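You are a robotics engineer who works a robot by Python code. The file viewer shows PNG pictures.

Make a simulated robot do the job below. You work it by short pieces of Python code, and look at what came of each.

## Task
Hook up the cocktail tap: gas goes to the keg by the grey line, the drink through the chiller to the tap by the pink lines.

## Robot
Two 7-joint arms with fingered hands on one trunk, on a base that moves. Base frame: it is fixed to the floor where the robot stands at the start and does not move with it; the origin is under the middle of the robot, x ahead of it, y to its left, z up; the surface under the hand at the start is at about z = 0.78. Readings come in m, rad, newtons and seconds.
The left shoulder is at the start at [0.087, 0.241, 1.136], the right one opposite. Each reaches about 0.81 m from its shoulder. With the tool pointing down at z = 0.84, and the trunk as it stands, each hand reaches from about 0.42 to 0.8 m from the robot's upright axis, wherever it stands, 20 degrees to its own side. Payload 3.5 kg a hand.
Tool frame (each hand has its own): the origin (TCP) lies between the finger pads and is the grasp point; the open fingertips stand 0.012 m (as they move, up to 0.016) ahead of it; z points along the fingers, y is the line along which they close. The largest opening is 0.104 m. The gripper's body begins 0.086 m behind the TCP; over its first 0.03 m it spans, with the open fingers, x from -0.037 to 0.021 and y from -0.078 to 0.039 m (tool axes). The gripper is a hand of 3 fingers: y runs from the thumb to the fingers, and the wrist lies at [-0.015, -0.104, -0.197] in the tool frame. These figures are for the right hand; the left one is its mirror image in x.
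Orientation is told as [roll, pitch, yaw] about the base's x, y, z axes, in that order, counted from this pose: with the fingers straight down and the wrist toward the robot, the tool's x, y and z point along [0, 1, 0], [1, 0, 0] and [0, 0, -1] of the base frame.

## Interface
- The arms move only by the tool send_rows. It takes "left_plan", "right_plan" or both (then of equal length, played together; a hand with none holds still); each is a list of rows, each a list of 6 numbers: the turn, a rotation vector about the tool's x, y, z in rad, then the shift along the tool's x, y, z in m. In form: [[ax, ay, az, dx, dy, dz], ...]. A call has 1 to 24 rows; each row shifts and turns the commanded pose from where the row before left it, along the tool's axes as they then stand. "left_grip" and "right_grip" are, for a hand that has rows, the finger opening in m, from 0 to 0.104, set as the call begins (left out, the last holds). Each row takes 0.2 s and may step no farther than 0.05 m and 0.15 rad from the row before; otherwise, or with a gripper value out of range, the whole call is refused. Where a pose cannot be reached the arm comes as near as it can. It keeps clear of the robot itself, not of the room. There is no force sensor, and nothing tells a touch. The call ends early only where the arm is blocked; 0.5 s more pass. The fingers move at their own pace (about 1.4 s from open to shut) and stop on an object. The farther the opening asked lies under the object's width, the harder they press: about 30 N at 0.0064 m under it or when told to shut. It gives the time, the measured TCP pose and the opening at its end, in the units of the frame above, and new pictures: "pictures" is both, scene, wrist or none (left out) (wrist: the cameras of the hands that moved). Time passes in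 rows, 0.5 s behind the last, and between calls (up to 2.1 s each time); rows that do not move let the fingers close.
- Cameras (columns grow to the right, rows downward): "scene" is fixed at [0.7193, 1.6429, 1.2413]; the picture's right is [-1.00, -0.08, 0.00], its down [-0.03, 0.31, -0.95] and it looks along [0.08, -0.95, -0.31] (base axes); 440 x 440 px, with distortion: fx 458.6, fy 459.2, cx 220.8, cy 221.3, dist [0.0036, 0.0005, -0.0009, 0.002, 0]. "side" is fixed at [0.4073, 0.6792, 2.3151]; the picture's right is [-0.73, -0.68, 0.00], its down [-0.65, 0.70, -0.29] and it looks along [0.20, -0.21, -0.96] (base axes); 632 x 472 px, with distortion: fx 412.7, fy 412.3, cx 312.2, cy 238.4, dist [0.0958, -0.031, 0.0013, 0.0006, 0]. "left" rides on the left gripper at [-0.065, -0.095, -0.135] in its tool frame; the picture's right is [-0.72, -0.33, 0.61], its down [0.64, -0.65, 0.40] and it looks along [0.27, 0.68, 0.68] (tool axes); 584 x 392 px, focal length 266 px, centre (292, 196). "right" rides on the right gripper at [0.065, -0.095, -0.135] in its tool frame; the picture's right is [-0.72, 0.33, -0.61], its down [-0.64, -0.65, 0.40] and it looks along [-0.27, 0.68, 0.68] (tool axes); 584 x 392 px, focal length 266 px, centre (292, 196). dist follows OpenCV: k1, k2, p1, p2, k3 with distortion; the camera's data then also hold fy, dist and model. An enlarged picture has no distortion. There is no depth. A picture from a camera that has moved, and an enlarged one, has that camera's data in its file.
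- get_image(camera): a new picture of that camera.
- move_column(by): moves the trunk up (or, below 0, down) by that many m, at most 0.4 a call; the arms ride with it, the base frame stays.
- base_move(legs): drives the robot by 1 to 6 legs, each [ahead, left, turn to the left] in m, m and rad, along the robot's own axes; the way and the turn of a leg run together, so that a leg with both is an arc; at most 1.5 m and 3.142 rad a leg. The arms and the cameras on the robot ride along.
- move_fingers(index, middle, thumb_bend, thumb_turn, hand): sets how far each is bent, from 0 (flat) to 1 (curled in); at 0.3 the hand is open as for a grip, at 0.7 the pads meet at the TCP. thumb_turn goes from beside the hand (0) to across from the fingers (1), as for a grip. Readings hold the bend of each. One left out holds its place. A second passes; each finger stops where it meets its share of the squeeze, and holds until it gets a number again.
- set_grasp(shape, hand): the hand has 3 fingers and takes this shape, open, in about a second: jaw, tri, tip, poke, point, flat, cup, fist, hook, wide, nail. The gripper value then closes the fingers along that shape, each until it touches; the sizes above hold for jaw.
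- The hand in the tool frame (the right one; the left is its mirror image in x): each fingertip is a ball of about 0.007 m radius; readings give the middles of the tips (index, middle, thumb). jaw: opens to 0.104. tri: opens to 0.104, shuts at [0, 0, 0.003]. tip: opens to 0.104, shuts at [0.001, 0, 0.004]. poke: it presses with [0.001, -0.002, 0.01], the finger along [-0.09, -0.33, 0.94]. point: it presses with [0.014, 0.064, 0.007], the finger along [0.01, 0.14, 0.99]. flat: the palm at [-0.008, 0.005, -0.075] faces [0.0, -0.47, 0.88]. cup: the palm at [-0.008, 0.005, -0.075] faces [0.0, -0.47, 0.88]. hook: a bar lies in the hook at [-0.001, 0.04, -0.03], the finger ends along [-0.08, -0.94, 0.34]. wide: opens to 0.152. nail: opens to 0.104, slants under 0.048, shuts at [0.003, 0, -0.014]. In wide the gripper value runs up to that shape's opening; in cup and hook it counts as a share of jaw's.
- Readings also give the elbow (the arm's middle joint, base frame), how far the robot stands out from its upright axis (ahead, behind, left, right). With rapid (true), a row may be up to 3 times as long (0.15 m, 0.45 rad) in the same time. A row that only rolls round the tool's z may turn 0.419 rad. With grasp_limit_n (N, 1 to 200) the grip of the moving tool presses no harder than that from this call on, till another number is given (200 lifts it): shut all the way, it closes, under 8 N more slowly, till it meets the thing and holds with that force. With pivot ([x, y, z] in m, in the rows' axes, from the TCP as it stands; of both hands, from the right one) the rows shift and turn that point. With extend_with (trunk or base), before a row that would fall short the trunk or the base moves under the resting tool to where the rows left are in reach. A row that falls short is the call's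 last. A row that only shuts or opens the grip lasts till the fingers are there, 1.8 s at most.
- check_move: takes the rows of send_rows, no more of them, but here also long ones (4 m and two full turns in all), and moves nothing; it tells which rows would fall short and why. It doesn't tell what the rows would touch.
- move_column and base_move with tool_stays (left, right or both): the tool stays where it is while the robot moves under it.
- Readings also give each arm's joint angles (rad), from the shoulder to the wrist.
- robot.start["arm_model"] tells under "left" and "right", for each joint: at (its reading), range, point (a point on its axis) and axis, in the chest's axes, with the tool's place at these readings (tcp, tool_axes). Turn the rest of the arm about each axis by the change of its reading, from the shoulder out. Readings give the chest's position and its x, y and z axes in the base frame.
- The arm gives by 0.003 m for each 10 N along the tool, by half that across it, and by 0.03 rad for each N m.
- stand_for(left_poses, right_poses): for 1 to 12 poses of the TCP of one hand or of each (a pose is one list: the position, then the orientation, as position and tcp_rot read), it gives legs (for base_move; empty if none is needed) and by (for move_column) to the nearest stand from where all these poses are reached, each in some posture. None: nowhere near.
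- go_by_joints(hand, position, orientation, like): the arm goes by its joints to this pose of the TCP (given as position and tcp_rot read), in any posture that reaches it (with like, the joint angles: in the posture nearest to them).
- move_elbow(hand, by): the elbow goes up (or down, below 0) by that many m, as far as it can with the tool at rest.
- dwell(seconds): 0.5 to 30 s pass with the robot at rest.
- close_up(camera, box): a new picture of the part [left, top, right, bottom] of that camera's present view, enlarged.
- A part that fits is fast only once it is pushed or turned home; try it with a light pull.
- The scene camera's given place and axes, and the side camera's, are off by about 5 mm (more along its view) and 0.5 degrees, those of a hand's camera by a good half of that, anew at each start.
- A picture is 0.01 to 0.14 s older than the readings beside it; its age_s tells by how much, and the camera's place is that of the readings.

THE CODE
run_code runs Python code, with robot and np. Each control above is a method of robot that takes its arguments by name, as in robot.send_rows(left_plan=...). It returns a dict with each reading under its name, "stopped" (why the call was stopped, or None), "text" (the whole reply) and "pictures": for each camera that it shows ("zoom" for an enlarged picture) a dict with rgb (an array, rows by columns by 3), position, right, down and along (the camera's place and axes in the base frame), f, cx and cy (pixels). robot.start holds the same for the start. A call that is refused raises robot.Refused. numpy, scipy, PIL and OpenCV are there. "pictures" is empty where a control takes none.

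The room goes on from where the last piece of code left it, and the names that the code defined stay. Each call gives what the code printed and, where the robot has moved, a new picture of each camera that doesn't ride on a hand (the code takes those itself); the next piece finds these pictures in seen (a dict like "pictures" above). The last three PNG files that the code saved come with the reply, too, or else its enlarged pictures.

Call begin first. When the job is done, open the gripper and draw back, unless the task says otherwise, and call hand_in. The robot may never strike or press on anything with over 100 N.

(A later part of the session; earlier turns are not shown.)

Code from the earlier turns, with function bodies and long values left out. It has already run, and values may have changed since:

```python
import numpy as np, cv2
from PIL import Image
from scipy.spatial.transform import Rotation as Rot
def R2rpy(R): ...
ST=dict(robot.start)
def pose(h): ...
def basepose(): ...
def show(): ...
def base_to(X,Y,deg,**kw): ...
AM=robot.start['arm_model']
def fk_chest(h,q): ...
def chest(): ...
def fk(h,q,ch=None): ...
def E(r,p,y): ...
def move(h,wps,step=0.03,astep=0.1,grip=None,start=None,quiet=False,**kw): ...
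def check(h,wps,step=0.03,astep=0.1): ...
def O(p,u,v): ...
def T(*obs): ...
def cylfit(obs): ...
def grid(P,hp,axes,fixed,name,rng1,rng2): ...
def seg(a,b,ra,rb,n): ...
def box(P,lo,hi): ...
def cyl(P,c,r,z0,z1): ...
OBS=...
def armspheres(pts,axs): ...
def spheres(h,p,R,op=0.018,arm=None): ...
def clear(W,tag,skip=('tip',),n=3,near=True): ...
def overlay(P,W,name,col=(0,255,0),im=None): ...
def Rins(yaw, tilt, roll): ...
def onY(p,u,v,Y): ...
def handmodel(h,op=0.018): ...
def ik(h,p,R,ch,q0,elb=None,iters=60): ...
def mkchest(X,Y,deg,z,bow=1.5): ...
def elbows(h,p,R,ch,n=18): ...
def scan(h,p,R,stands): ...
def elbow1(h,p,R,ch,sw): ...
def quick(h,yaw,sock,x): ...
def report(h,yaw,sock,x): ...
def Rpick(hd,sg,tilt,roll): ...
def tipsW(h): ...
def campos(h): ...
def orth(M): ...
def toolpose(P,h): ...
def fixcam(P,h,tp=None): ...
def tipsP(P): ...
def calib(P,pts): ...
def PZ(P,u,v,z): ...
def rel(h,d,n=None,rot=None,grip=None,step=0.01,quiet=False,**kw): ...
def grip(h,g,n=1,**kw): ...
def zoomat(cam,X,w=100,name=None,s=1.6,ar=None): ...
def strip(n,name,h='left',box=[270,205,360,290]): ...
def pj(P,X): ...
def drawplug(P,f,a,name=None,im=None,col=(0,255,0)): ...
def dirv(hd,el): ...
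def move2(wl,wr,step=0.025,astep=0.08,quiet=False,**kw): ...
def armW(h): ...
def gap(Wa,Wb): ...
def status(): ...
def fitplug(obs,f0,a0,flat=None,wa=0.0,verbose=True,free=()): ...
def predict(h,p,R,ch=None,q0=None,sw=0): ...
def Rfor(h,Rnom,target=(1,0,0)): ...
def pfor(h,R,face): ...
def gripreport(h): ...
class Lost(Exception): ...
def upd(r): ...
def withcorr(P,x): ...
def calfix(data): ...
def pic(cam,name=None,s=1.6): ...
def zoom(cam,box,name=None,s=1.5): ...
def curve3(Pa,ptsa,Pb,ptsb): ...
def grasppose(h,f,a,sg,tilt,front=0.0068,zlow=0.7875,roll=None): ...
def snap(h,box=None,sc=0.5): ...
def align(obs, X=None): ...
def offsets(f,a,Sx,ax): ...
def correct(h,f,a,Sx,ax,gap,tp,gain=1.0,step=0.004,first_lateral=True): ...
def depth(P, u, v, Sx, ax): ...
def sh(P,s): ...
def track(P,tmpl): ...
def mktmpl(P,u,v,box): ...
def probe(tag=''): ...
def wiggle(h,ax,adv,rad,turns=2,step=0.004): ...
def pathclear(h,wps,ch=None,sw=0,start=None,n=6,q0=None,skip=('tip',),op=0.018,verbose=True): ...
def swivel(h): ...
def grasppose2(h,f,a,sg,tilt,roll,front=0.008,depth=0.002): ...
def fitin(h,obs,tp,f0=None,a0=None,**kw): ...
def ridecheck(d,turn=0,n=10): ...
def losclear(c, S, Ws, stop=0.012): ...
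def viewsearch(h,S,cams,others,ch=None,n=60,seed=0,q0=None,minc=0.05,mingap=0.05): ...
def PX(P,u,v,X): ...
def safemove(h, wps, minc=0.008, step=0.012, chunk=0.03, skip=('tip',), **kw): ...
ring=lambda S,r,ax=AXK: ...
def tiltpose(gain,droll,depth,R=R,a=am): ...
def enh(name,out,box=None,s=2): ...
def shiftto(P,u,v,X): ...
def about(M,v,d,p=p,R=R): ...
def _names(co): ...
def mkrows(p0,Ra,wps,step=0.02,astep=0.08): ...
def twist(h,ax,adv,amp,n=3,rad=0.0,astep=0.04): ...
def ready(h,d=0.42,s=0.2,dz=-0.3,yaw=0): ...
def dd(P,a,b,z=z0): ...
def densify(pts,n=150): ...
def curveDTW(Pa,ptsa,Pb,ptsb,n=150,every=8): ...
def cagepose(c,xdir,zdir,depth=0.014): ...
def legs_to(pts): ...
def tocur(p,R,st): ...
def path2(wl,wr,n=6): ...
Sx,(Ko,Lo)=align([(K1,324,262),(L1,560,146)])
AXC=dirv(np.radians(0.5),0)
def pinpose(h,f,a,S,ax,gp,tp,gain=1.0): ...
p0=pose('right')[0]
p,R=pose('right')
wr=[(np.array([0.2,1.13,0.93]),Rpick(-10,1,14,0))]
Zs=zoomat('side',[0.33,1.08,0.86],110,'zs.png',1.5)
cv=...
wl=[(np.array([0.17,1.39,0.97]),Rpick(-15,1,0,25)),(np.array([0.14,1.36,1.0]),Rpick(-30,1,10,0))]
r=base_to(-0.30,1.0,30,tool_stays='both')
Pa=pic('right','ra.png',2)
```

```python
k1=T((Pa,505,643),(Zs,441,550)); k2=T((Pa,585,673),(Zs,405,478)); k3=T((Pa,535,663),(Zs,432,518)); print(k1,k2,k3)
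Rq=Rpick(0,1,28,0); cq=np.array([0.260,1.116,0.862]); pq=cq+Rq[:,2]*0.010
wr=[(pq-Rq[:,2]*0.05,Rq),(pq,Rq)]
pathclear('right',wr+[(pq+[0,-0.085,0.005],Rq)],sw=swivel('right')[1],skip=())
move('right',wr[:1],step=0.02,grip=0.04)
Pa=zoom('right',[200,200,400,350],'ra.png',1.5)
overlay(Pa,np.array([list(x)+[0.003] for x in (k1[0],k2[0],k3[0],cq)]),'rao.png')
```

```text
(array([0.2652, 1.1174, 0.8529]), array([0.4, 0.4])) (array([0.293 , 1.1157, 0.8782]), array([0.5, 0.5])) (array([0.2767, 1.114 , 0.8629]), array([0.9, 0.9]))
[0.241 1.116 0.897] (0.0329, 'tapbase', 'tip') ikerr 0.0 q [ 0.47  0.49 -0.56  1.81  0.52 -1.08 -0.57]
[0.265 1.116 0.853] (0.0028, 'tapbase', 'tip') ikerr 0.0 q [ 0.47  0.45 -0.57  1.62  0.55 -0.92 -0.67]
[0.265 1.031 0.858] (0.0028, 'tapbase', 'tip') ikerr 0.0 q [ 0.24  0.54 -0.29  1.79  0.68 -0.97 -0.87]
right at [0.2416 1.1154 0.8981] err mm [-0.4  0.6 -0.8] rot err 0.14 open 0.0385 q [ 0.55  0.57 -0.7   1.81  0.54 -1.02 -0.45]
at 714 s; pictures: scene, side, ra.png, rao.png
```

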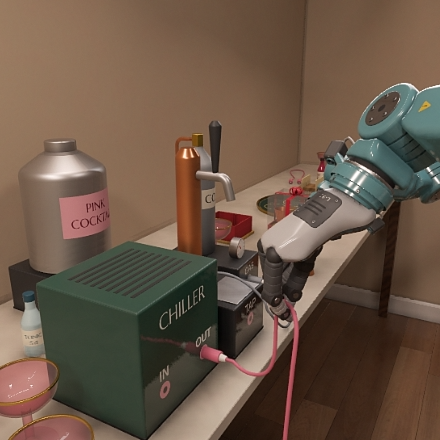

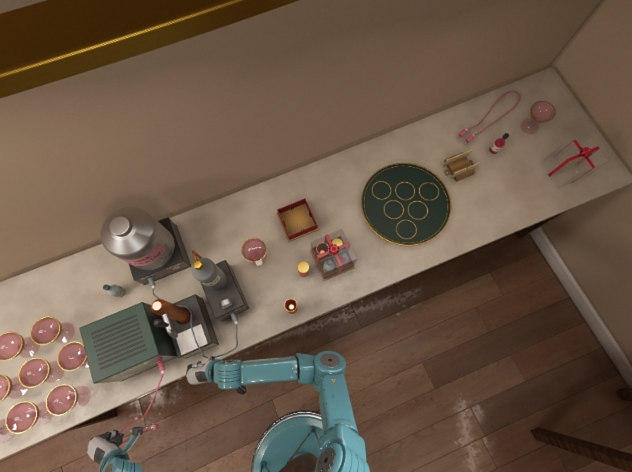

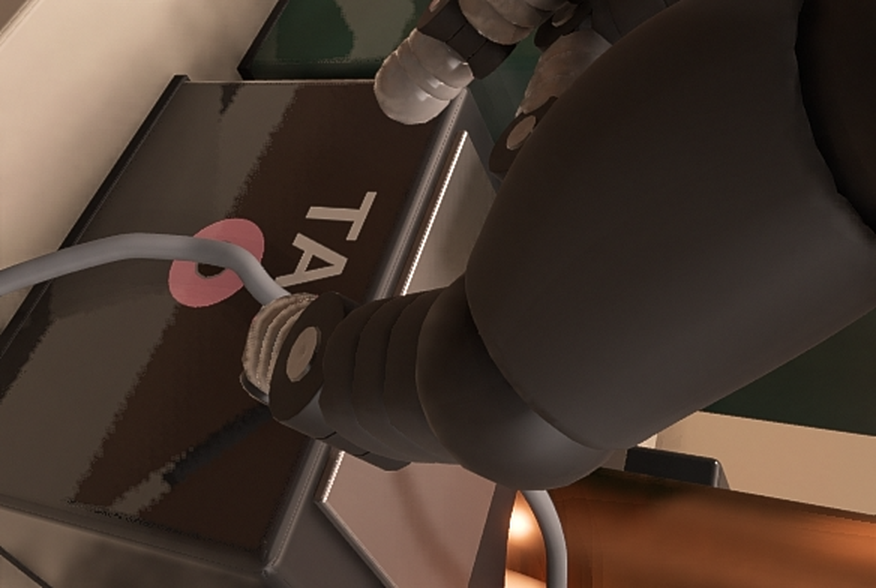

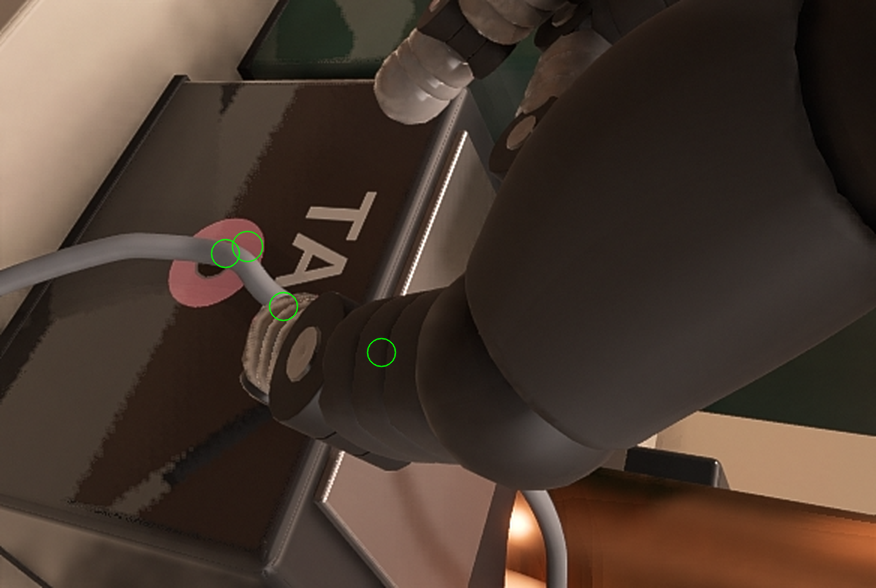

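```python
pq=np.array([0.266,1.116,0.843])
move('right',[(pq,Rq)],step=0.012)
grip('right',0.0,1,grasp_limit_n=5); upd(robot.dwell(seconds=0.5))
Pa=zoom('right',[200,170,400,320],'ra.png',1.2)
move('right',[(pq+[-0.002,-0.02,0.025],Rq),(pq+[0.0,-0.075,0.025],Rq),(pq+[0.012,-0.082,0.0],Rq)],step=0.01); status()
Zs=zoomat('side',[0.33,1.08,0.86],110,'zs.png',1.3)
Pb=pic('right','rb.png',1.8)
```

```text
right at [0.2655 1.1155 0.844 ] err mm [ 0.5  0.5 -1. ] rot err 0.23 open 0.0385 q [ 0.55  0.53 -0.73  1.58  0.57 -0.83 -0.55]
right open 0.0 tips [[0.0029, 0.0038, 0.004], [-0.0102, -0.0045, -0.0485], [-0.0003, -0.0078, 0.0043]] bend [0.7, 0.93, 0.7, 1.0]
right at [0.2783 1.0351 0.8418] err mm [-0.3 -1.1  1.2] rot err 0.27 open 0.0 q [ 0.43  0.76 -0.68  1.68  0.74 -0.72 -0.63]
L [(0.1433, 'chiller', 'finger'), (0.1806, 'glasses', 'finger')] R [(-0.0038, 'tapbase', 'finger'), (0.0515, 'counter', 'finger')] arms gap 0.289
at 721 s; pictures: scene, side, ra.png, zs.png, rb.png
```

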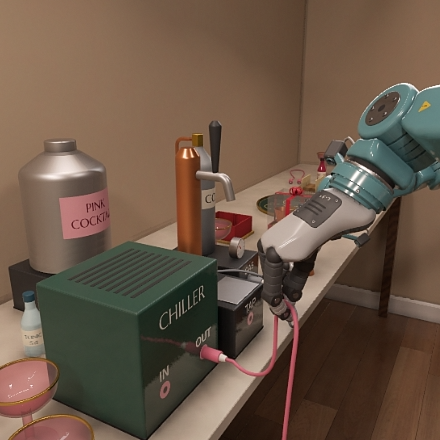

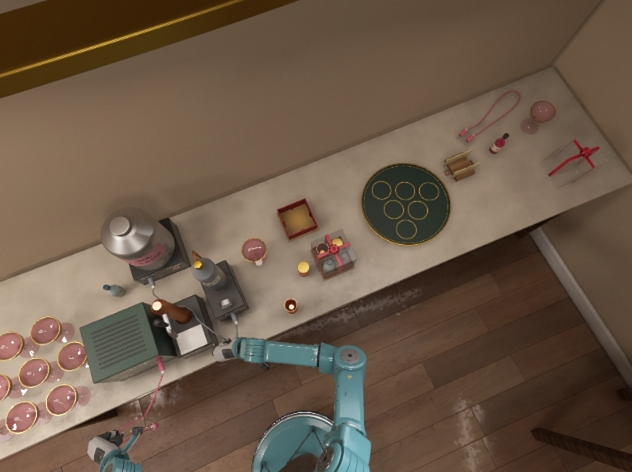

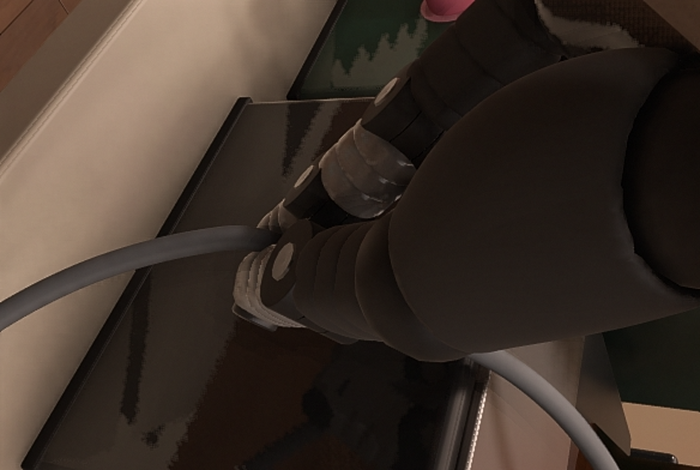

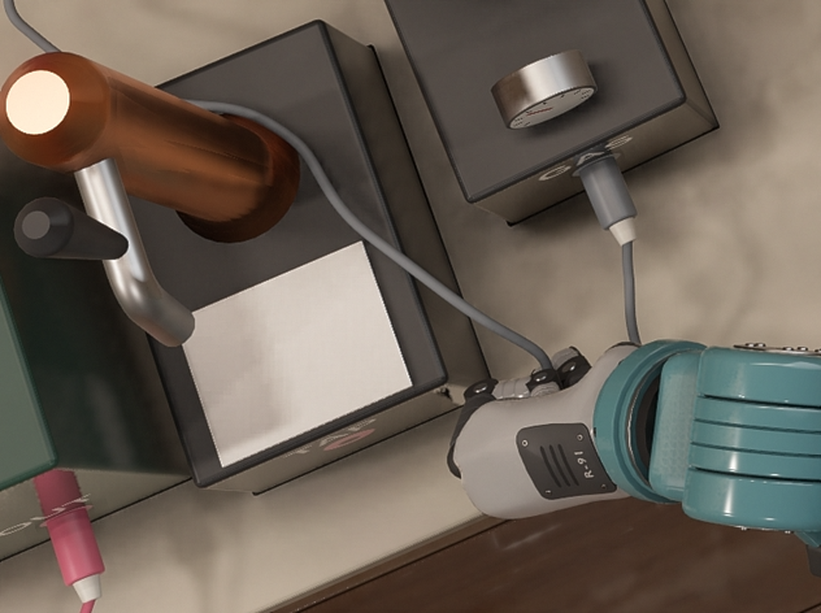

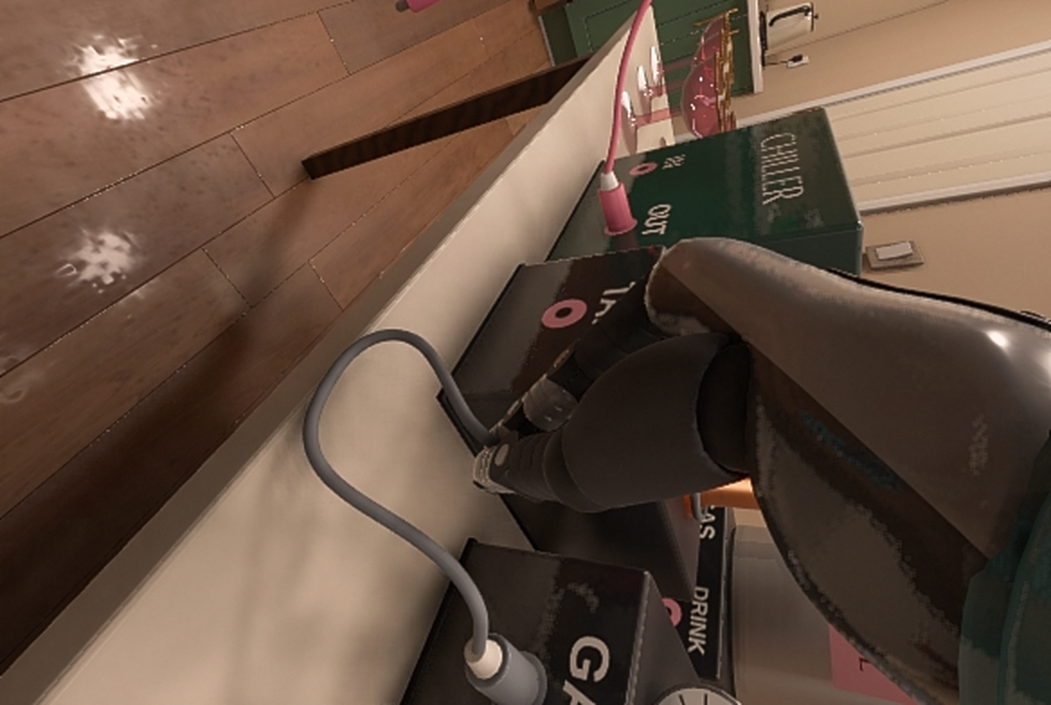

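```python
p,R=pose('right')
move('right',[(p+[-0.006,-0.012,-0.004],R),(p+[-0.006,-0.014,-0.022],R)],step=0.008)
grip('right',0.022,1)
p,R=pose('right')
move('right',[(p-R[:,2]*0.05,R),(np.array([0.17,1.08,0.92]),Rpick(-10,1,14,0))],step=0.015); status()
upd(robot.set_grasp(shape='jaw',hand='right'))
Zs=zoomat('side',[0.33,1.08,0.86],110,'zs.png',1.3)
Pb=pic('right','rb.png',1.8)
```

```text
right at [0.2719 1.0201 0.8216] err mm [ 0.4  1.1 -1.8] rot err 0.21 open 0.0 q [ 0.39  0.78 -0.68  1.66  0.74 -0.65 -0.65]
right open 0.0242 tips [[0.0004, 0.0187, 0.0047], [-0.0086, -0.0039, -0.0464], [0.0, -0.0186, 0.0028]] bend [0.6, 0.93, 0.6, 1.0]
right at [0.1692 1.0797 0.918 ] err mm [0.8 0.3 2. ] rot err 0.34 open 0.0234 q [ 0.44  0.65 -0.62  2.08  0.61 -1.25 -0.13]
L [(0.1433, 'chiller', 'finger'), (0.1807, 'glasses', 'finger')] R [(0.1038, 'tapbase', 'finger'), (0.1273, 'handle', 'finger')] arms gap 0.18
at 728 s; pictures: scene, side, zs.png, rb.png
```

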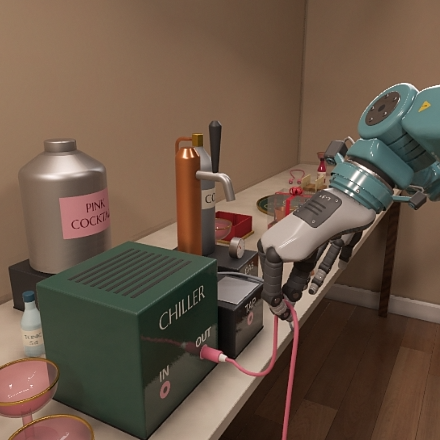

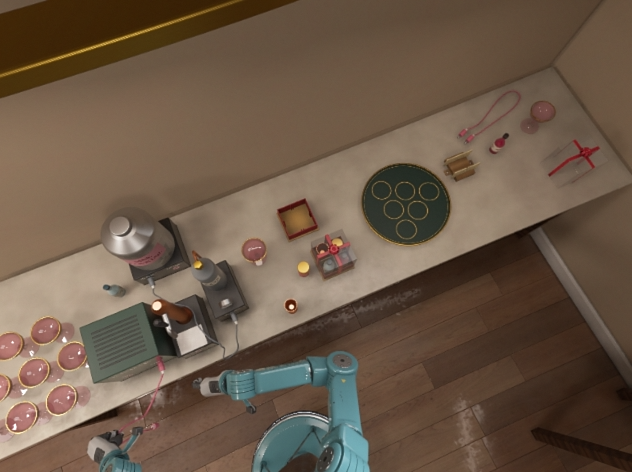

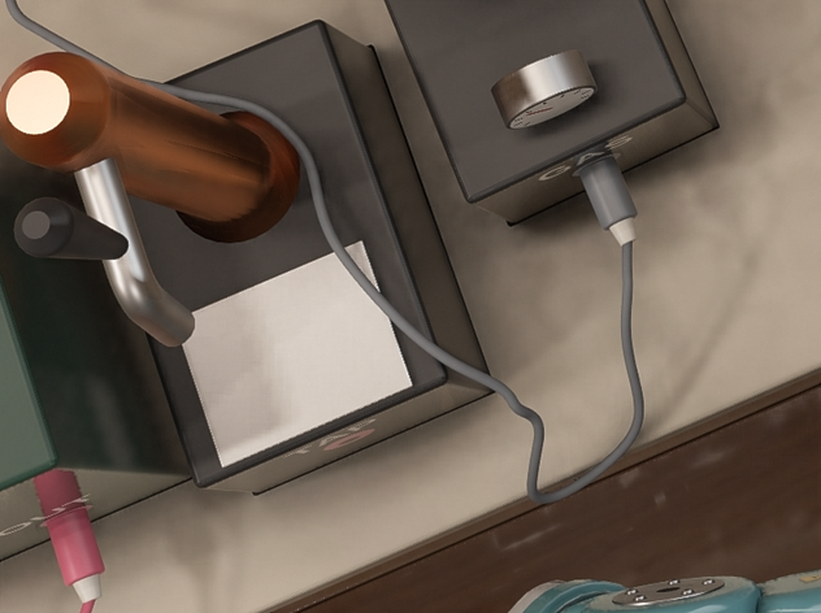

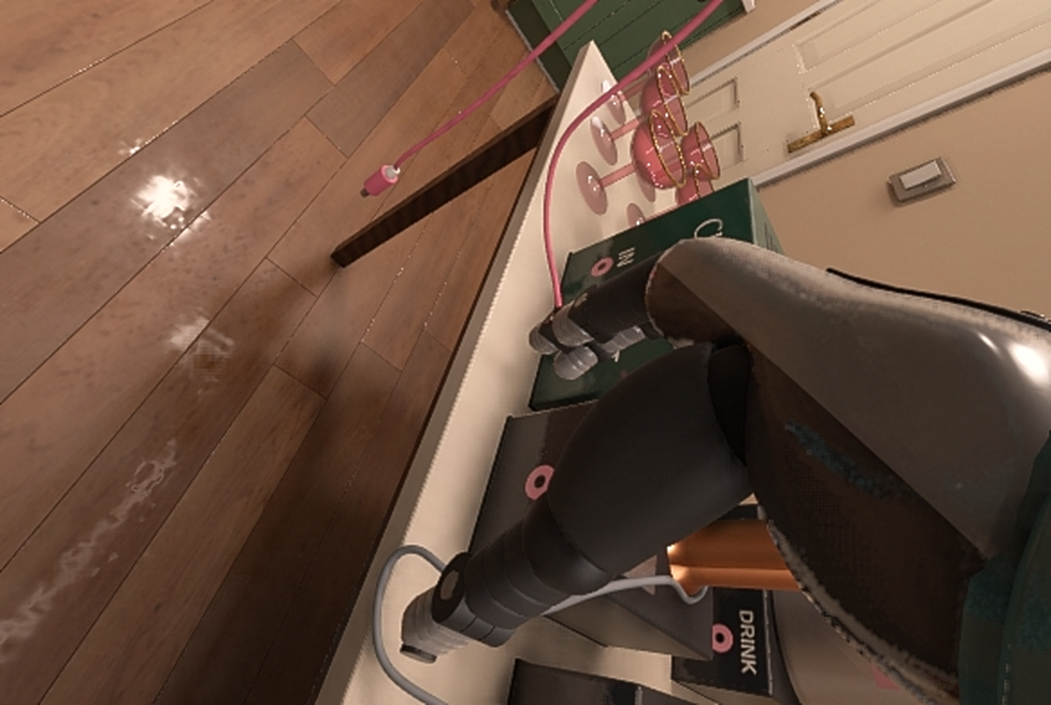

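```python
def Rhang(phi,tilt=14,roll=0):
    # plug points straight down; the fingers come in along heading phi
    return Rot.from_euler('z',phi-90,degrees=True).as_matrix()@Rot.from_euler('x',90,degrees=True).as_matrix()@Rpick(-90,1,tilt,roll)
print(Rhang(90))
Zs=zoomat('side',[0.11,1.37,0.7],60,'zs.png',1.0)
for st in [(-0.3,1.0,30,1.2),(-0.38,1.0,30,1.2),(-0.38,1.05,20,1.2),(-0.35,0.95,40,1.2),(-0.38,1.0,30,1.15)]:
    ch=mkchest(*st)
    for Y in (1.22,1.3):
        for phi in (40,60,80):
            p=np.array([0.11,Y,0.74]); R=Rhang(phi)
            if elbow1('right',p,R,ch,-18) is None: continue
            q,err,W,tag=predict('right',p,R,ch,[0.3,0.3,-0.8,1.2,0.3,-0.6,1.5],-18)
            rad=(np.hypot(W[:,0]-st[0],W[:,1]-st[1])-W[:,3])[W[:,2]<st[3]-0.2].min()
            print(st,Y,phi,q.round(2),round(err,3),clear(W,tag,n=1),'axis dist',round(rad,2))
```

```text
[[ 0.      1.      0.    ]
 [ 0.2419 -0.      0.9703]
 [ 0.9703  0.     -0.2419]]
(-0.3, 1.0, 30, 1.2) 1.22 40 [ 0.63 -0.19 -1.86  0.78 -0.43 -1.68  3.  ] 0.226 [(0.105, 'counter', 'finger')] axis dist 0.18
(-0.3, 1.0, 30, 1.2) 1.22 60 [ 0.66  0.09 -1.87  1.13 -0.67 -1.49  3.  ] 0.2 [(0.0982, 'counter', 'finger')] axis dist 0.2
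(-0.3, 1.0, 30, 1.2) 1.22 80 [ 0.6   0.32 -1.7   1.25 -1.02 -1.07  3.  ] 0.192 [(0.0875, 'counter', 'finger')] axis dist 0.24
(-0.3, 1.0, 30, 1.2) 1.3 80 [ 0.66  0.05 -1.72  0.92 -0.96 -0.99  3.  ] 0.207 [(0.0875, 'counter', 'finger')] axis dist 0.24
(-0.38, 1.0, 30, 1.2) 1.22 60 [ 0.65  0.14 -1.65  0.98 -0.8  -1.22  3.  ] 0.197 [(0.0982, 'counter', 'finger')] axis dist 0.26
(-0.38, 1.0, 30, 1.2) 1.22 80 [ 0.59  0.32 -1.46  1.06 -1.19 -0.79  3.  ] 0.226 [(0.0875, 'counter', 'finger')] axis dist 0.29
(-0.38, 1.05, 20, 1.2) 1.22 60 [ 0.65  0.13 -1.68  1.   -0.88 -1.12  3.  ] 0.198 [(0.0982, 'counter', 'finger')] axis dist 0.25
(-0.38, 1.05, 20, 1.2) 1.22 80 [ 0.63  0.27 -1.56  1.02  1.86  0.72  0.62] 0.0 [(0.0875, 'counter', 'finger')] axis dist 0.28
(-0.35, 0.95, 40, 1.2) 1.22 60 [ 0.65  0.14 -1.67  1.   -0.69 -1.39  3.  ] 0.199 [(0.0982, 'counter', 'finger')] axis dist 0.26
(-0.35, 0.95, 40, 1.2) 1.22 80 [ 0.57  0.35 -1.5   1.14 -1.03 -0.99  3.  ] 0.199 [(0.0875, 'counter', 'finger')] axis dist 0.29
(-0.35, 0.95, 40, 1.2) 1.3 80 [ 0.66  0.07 -1.49  0.74 -1.04 -0.88  3.  ] 0.226 [(0.0875, 'counter', 'finger')] axis dist 0.24
(-0.38, 1.0, 30, 1.15) 1.22 40 [ 0.76 -0.02 -1.72  0.99 -0.46 -1.63  3.  ] 0.174 [(0.105, 'counter', 'finger')] axis dist 0.25
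(-0.38, 1.0, 30, 1.15) 1.22 60 [ 0.72  0.25 -1.66  1.26 -0.7  -1.33  3.  ] 0.147 [(0.0982, 'counter', 'finger')] axis dist 0.27
(-0.38, 1.0, 30, 1.15) 1.22 80 [ 0.64  0.43 -1.47  1.34 -0.98 -0.85  3.  ] 0.15 [(0.0875, 'counter', 'finger')] axis dist 0.31
(-0.38, 1.0, 30, 1.15) 1.3 60 [ 0.77 -0.05 -1.65  0.85 -0.65 -1.2   3.  ] 0.161 [(0.0982, 'counter', 'finger')] axis dist 0.24
(-0.38, 1.0, 30, 1.15) 1.3 80 [ 0.74  0.17 -1.54  1.02 -0.93 -0.82  3.  ] 0.166 [(0.0875, 'counter', 'finger')] axis dist 0.28
at 730 s; pictures: zs.png
```

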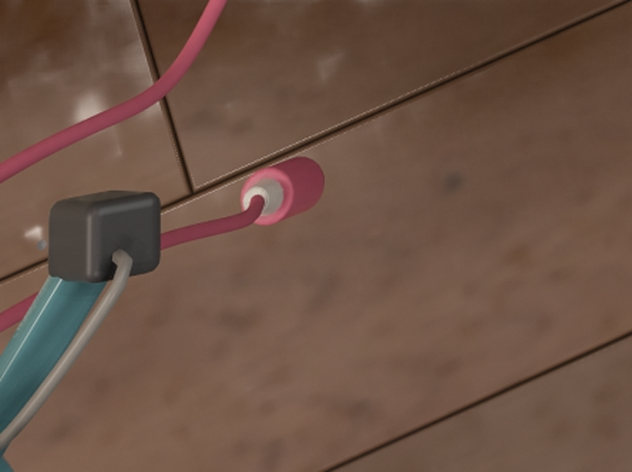

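```python
lim=np.array(AM['right']['range'])
for st in [(-0.33,1.0,30,1.17),(-0.33,1.05,10,1.17),(-0.25,0.9,45,1.17)]:
    ch=mkchest(*st)
    for phi in (70,90,110,130):
        for sw in (-60,-30,0):
            p=np.array([0.11,1.24,0.745]); R=Rhang(phi,17)
            if elbow1('right',p,R,ch,sw) is None: continue
            out=[]
            for q0 in ([0.3,0.3,-0.8,1.2,0.3,-0.6,1.5],[0.3,0.3,-0.8,1.2,1.8,0.7,0.5]):
                q,err,W,tag=predict('right',p,R,ch,q0,sw); mg=np.minimum(q-lim[:,0],lim[:,1]-q).min()
                rad=(np.hypot(W[:,0]-st[0],W[:,1]-st[1])-W[:,3])[W[:,2]<st[3]-0.2].min()
                if err<0.002 and mg>0.08: out.append((q.round(2),clear(W,tag,n=1)[0],round(rad,2)))
            if out: print(st,phi,sw,*out[:1],len(out))
```

```text
(-0.33, 1.0, 30, 1.17) 70 -60 (array([ 0.31,  0.17, -1.07,  1.31,  2.01,  0.9 , -0.05]), (0.0946, 'counter', 'finger'), np.float64(0.22)) 1
(-0.33, 1.0, 30, 1.17) 70 -30 (array([ 0.61,  0.25, -1.56,  1.31,  2.31,  1.17,  0.16]), (0.0946, 'counter', 'finger'), np.float64(0.25)) 1
(-0.33, 1.0, 30, 1.17) 70 0 (array([ 0.91,  0.18, -2.05,  1.31,  2.64,  1.38,  0.43]), (0.0946, 'counter', 'finger'), np.float64(0.25)) 1
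(-0.33, 1.0, 30, 1.17) 90 -60 (array([ 0.23,  0.25, -0.82,  1.35,  1.91,  0.33, -0.11]), (0.081, 'counter', 'finger'), np.float64(0.24)) 1
(-0.33, 1.0, 30, 1.17) 90 -30 (array([ 0.52,  0.4 , -1.34,  1.35,  2.06,  0.64,  0.18]), (0.081, 'counter', 'finger'), np.float64(0.29)) 1
(-0.33, 1.0, 30, 1.17) 90 0 (array([ 0.86,  0.38, -1.89,  1.35,  2.27,  0.93,  0.44]), (0.081, 'counter', 'finger'), np.float64(0.3)) 1
(-0.33, 1.0, 30, 1.17) 110 -60 (array([ 0.28,  0.24, -0.62,  1.21, -1.12,  0.25,  2.8 ]), (0.0582, 'counter', 'finger'), np.float64(0.25)) 2
(-0.33, 1.0, 30, 1.17) 110 -30 (array([ 0.51,  0.42, -1.14,  1.21,  0.85,  0.19,  1.23]), (0.0582, 'counter', 'finger'), np.float64(0.31)) 2
(-0.33, 1.0, 30, 1.17) 110 0 (array([ 0.82,  0.46, -1.71,  1.21,  1.59,  0.48,  0.91]), (0.0582, 'counter', 'finger'), np.float64(0.36)) 2
(-0.33, 1.0, 30, 1.17) 130 -60 (array([ 0.5 ,  0.17, -0.53,  0.83,  2.01, -0.77, -0.47]), (0.0401, 'counter', 'finger'), np.float64(0.26)) 2
(-0.33, 1.0, 30, 1.17) 130 -30 (array([ 0.65,  0.31, -1.06,  0.83,  2.67, -0.62, -0.71]), (0.0401, 'counter', 'finger'), np.float64(0.31)) 2
(-0.33, 1.0, 30, 1.17) 130 0 (array([ 0.85,  0.36, -1.61,  0.83,  0.32,  0.6 ,  2.05]), (0.0344, 'counter', 'wrist'), np.float64(0.34)) 2
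(-0.33, 1.05, 10, 1.17) 70 -60 (array([ 0.38,  0.05, -1.19,  1.19,  1.96,  0.66, -0.04]), (0.0946, 'counter', 'finger'), np.float64(0.2)) 1
(-0.33, 1.05, 10, 1.17) 70 -30 (array([ 0.65,  0.09, -1.65,  1.19,  2.24,  0.93,  0.17]), (0.0946, 'counter', 'finger'), np.float64(0.23)) 1
(-0.33, 1.05, 10, 1.17) 70 0 (array([ 0.92,  0.  , -2.11,  1.19,  2.54,  1.13,  0.43]), (0.0946, 'counter', 'finger'), np.float64(0.24)) 1
(-0.33, 1.05, 10, 1.17) 90 -60 (array([ 0.3 ,  0.04, -0.81,  1.16,  0.28,  0.01,  1.34]), (0.081, 'counter', 'finger'), np.float64(0.19)) 2
(-0.33, 1.05, 10, 1.17) 90 -30 (array([ 0.3 ,  0.05, -0.82,  1.16,  0.73,  0.02,  0.9 ]), (0.081, 'counter', 'finger'), np.float64(0.19)) 2
(-0.33, 1.05, 10, 1.17) 90 0 (array([ 0.91,  0.16, -1.97,  1.16,  2.09,  0.68,  0.59]), (0.081, 'counter', 'finger'), np.float64(0.29)) 1
(-0.33, 1.05, 10, 1.17) 110 -60 (array([ 0.5 ,  0.05, -0.82,  0.89, -1.  ,  0.46,  2.65]), (0.0582, 'counter', 'finger'), np.float64(0.22)) 2
(-0.33, 1.05, 10, 1.17) 110 -30 (array([ 0.69,  0.15, -1.32,  0.89, -0.04,  0.34,  2.12]), (0.0582, 'counter', 'finger'), np.float64(0.27)) 2
(-0.33, 1.05, 10, 1.17) 110 0 (array([ 0.9 ,  0.15, -1.83,  0.89,  0.94,  0.44,  1.56]), (0.0582, 'counter', 'finger'), np.float64(0.31)) 2
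(-0.25, 0.9, 45, 1.17) 70 -60 (array([ 0.38,  0.04, -1.2 ,  1.19,  2.09,  1.26,  0.03]), (0.0946, 'counter', 'finger'), np.float64(0.2)) 1
(-0.25, 0.9, 45, 1.17) 70 -30 (array([ 0.65,  0.08, -1.66,  1.19,  2.48,  1.49,  0.23]), (0.0946, 'counter', 'finger'), np.float64(0.22)) 1
(-0.25, 0.9, 45, 1.17) 90 -60 (array([ 0.27,  0.21, -1.02,  1.36,  1.99,  0.77, -0.07]), (0.081, 'counter', 'finger'), np.float64(0.23)) 1
(-0.25, 0.9, 45, 1.17) 90 -30 (array([ 0.58,  0.31, -1.52,  1.36,  2.25,  1.07,  0.15]), (0.081, 'counter', 'finger'), np.float64(0.25)) 1
(-0.25, 0.9, 45, 1.17) 90 0 (array([ 0.9 ,  0.25, -2.02,  1.36,  2.55,  1.3 ,  0.42]), (0.081, 'counter', 'finger'), np.float64(0.26)) 1
(-0.25, 0.9, 45, 1.17) 110 -60 (array([ 0.21,  0.26, -0.76,  1.36,  1.88,  0.19, -0.11]), (0.0582, 'counter', 'finger'), np.float64(0.24)) 1
(-0.25, 0.9, 45, 1.17) 110 -30 (array([ 0.5 ,  0.43, -1.28,  1.36,  1.96,  0.51,  0.22]), (0.0582, 'counter', 'finger'), np.float64(0.3)) 1
(-0.25, 0.9, 45, 1.17) 110 0 (array([ 0.84,  0.43, -1.85,  1.36,  2.16,  0.81,  0.48]), (0.0582, 'counter', 'finger'), np.float64(0.31)) 1
(-0.25, 0.9, 45, 1.17) 130 -60 (array([ 0.3 ,  0.24, -0.58,  1.17, -1.16,  0.38,  2.81]), (0.0401, 'counter', 'finger'), np.float64(0.25)) 2
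(-0.25, 0.9, 45, 1.17) 130 -30 (array([ 0.52,  0.42, -1.1 ,  1.17,  0.16,  0.22,  1.88]), (0.0322, 'counter', 'wrist'), np.float64(0.31)) 2
(-0.25, 0.9, 45, 1.17) 130 0 (array([ 0.82,  0.47, -1.68,  1.17,  1.28,  0.43,  1.17]), (0.0286, 'counter', 'wrist'), np.float64(0.36)) 2
at 730 s; pictures: none, as the robot has not moved
```

```python
wl=[(np.array([0.145,1.27,1.055]),Rpick(-20,1,30,0))]
pathclear('left',wl,sw=swivel('left')[1],skip=()); check('left',wl)
move('right',[(np.array([0.13,1.0,0.90]),Rpick(-40,1,5,0))],step=0.025,grip=0.05)
move('left',wl,step=0.008,astep=0.05); status()
r=upd(robot.move_column(by=-0.09,tool_stays='both')); print(r['stopped'],chest()[0],pose('left')[0],pose('right')[0],ST['left_joint angles']); status()
Pb=pic('right','rb.png',1.8)
```

```text
[0.145 1.27  1.055] (0.1458, 'chiller', 'finger') ikerr 0.0 q [ 1.63  0.32 -1.71  1.91  0.7  -1.58  2.52]
every row is in reach
left fingertips at the last pose, as now bent (base frame): [[0.662, 1.094, 1.055], [0.647, 1.101, 1.047], [0.653, 1.095, 1.052]]
right at [0.131  1.0005 0.9013] err mm [-1.  -0.5 -1.3] rot err 0.15 open 0.0468 q [ 0.04  0.68 -0.39  2.34  0.33 -1.34  0.37]
left at [0.1457 1.271  1.0546] err mm [-0.7 -1.   0.4] rot err 0.31 open 0.0001 q [ 1.5   0.33 -1.58  1.91  0.61 -1.65  2.43]
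L [(0.1637, 'chiller', 'finger'), (0.1973, 'handle', 'thumb')] R [(0.1336, 'tapbase', 'finger'), (0.1406, 'counter', 'finger')] arms gap 0.209
None [-0.262   1.0219  1.2203] [0.1458 1.2711 1.0551] [0.1313 1.0006 0.9013] [1.623, 0.332, -1.501, 1.969, 0.723, -1.747, 2.405]
L [(0.1638, 'chiller', 'finger'), (0.1972, 'handle', 'thumb')] R [(0.1334, 'tapbase', 'finger'), (0.1404, 'counter', 'finger')] arms gap 0.209
at 739 s; pictures: scene, side, rb.png
```

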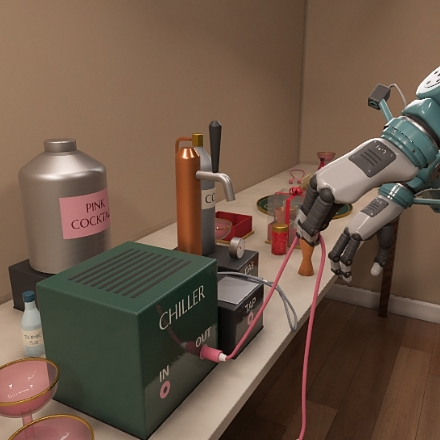

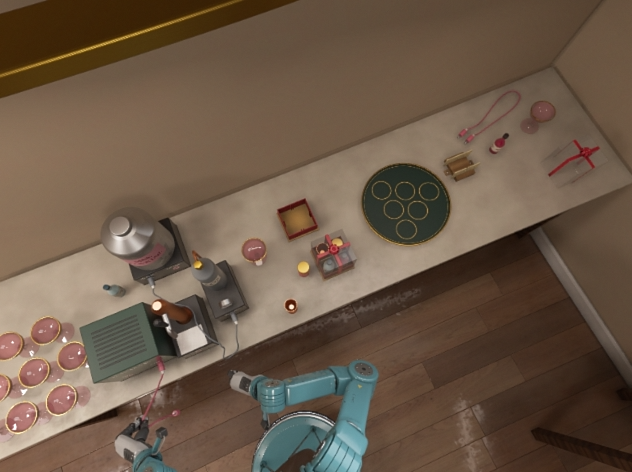

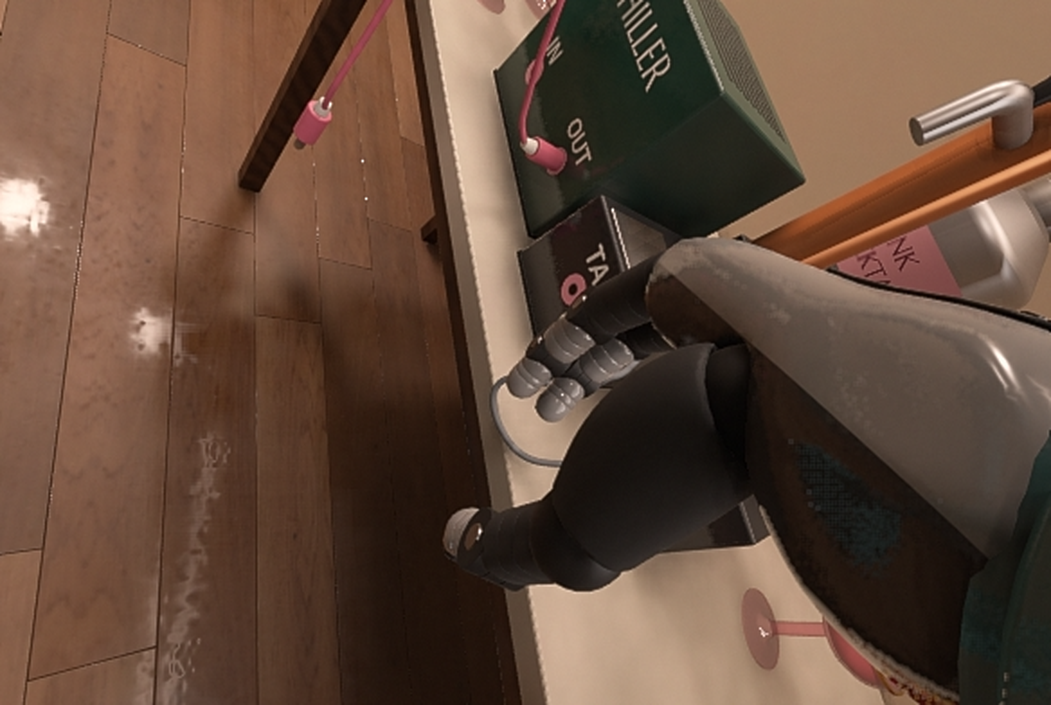

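```python
import inspect
status()
```

```text
L [(0.1638, 'chiller', 'finger'), (0.1972, 'handle', 'thumb')] R [(0.1334, 'tapbase', 'finger'), (0.1404, 'counter', 'finger')] arms gap 0.209
at 739 s; pictures: none, as the robot has not moved
```

```python
P1=pic('right'); P2=pic('side'); P3=pic('scene')
Image.fromarray(P1['rgb']).save('r.png'); Image.fromarray(P2['rgb']).save('s.png'); Image.fromarray(P3['rgb']).save('sc.png')
```

```text
at 742 s; pictures: r.png, s.png, sc.png
```

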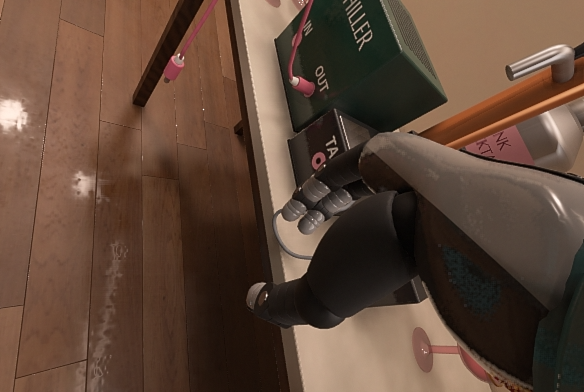

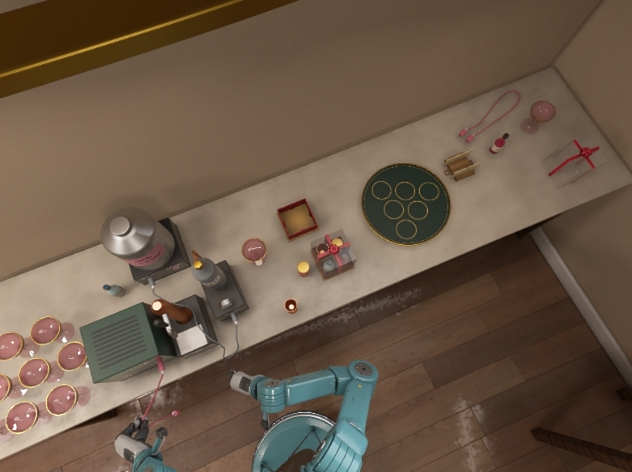

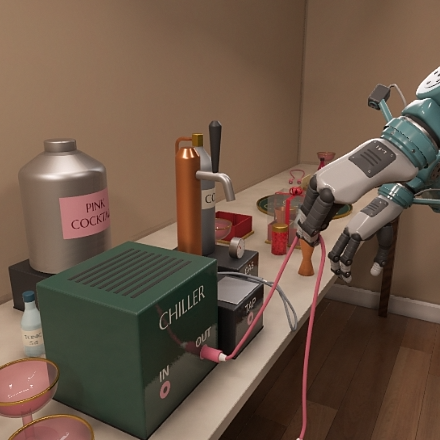

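```python
Za=zoom('right',[140,40,215,95],'za.png',1.5); Zb=zoom('side',[145,390,205,435],'zb.png',1.2); Pl=pic('left','zl.png',1.5)
```

```text
at 743 s; pictures: za.png, zb.png, zl.png
```

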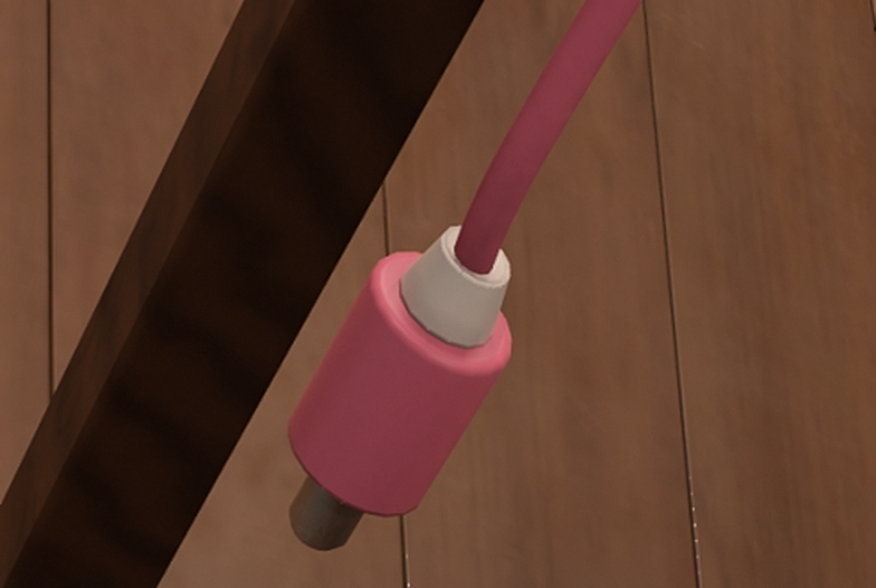

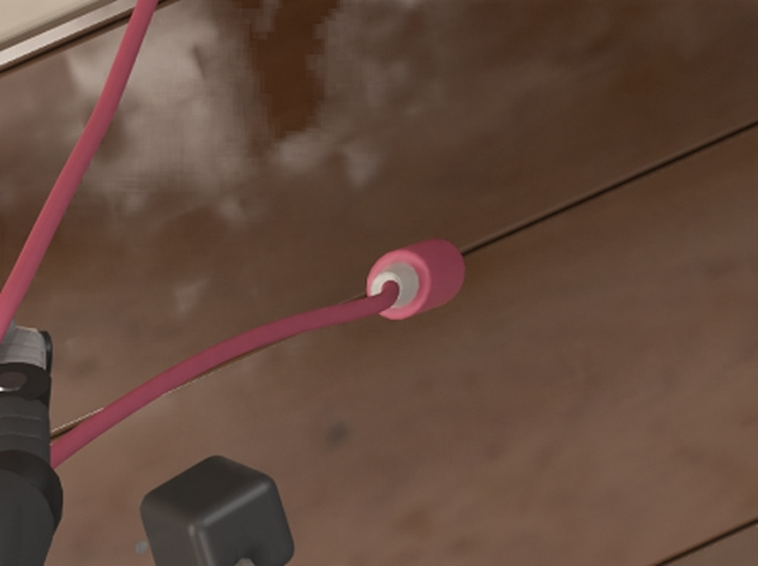

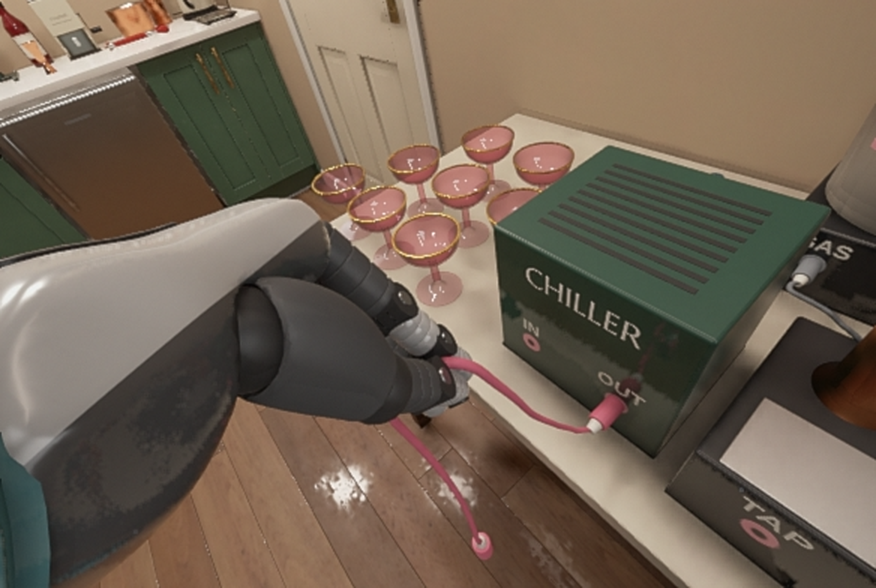

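```python
Zc=zoom('left',[290,340,354,385],'zc.png',1.5); Zd=zoom('right',[140,40,215,95],'zd.png',1.5)
print(T((Za,478,262),(Zb,388,294)))
```

```text
(array([0.1359, 1.2812, 0.7584]), array([0.3, 0.3]))
at 743 s; pictures: zc.png, zd.png
```

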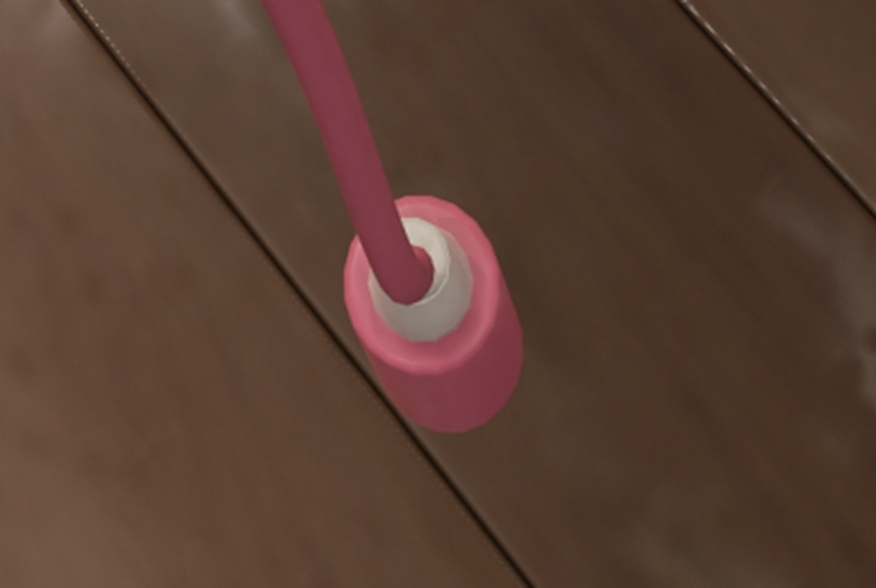

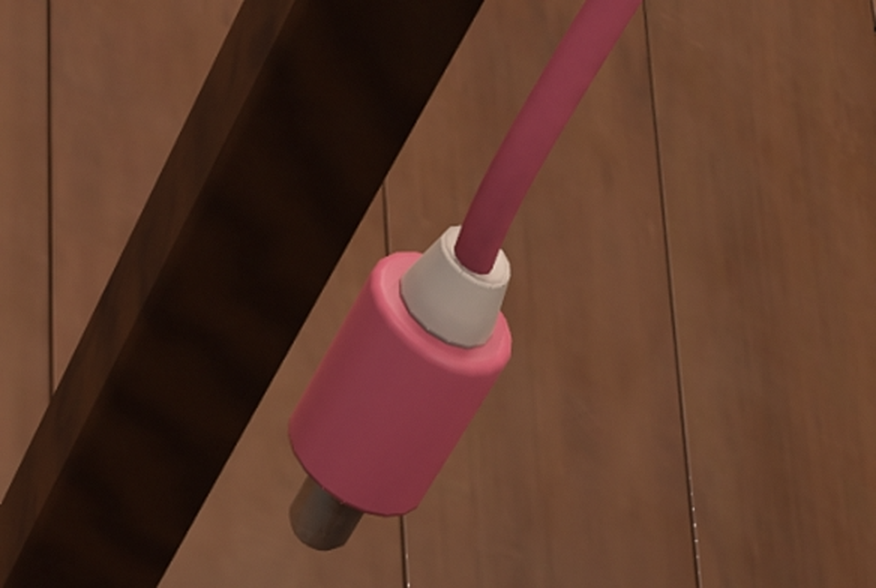

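```python
obs=[(Za,-0.040,478,259),(Za,'b',330,345),(Za,'b',292,420),(Za,'b',368,272),(Za,'b',462,438),(Za,'b',500,372),(Za,'b',425,500),(Za,'fc',345,502),(Za,'fc',305,472),(Za,'p',296,497),(Za,'p',357,524),
(Zc,-0.040,412,273),(Zc,'fc',470,430),(Zc,'fc',515,385),(Zc,'fc',420,422),(Zc,'b',505,280),(Zc,'b',364,345),(Zc,'rc',345,280),(Zc,'rc',420,196)]
fD,aD=fitplug(obs,np.array([0.136,1.281,0.718]),np.array([0,0.01,-1.]))
drawplug(Za,fD,aD,'za.png'); drawplug(Zc,fD,aD,'zc.png'); drawplug(Zb,fD,aD,'zb.png')
print(list(OBS))
print(ST['right_joint angles'], AM['right']['range'])
```

```text
face [0.1337 1.2766 0.7234] axis [ 0.0092  0.0086 -0.9999] heading 43.2 elev -89.3 rms mm 0.24 shift []
['counter', 'wall', 'wallR', 'chiller', 'tapbase', 'gasbase', 'kegbase', 'keg', 'kegtop', 'tower', 'handle', 'handle2', 'co2', 'valve', 'pipe', 'gauge', 'tonic', 'jigger', 'jar', 'glass', 'glasses', 'gift', 'redbox', 'rose', 'glassR', 'giftR', 'jig', 'tray']
[0.14, 0.705, -0.342, 2.484, 0.415, -1.522, 0.401] [[-1.15192, 2.96706], [-0.40143, 2.56563], [-2.56563, 2.56563], [0.03491, 2.51327], [-2.86234, 2.86234], [-2.00713, 2.00713], [-3.00197, 3.00197]]
at 743 s; pictures: za.png, zc.png, zb.png
```

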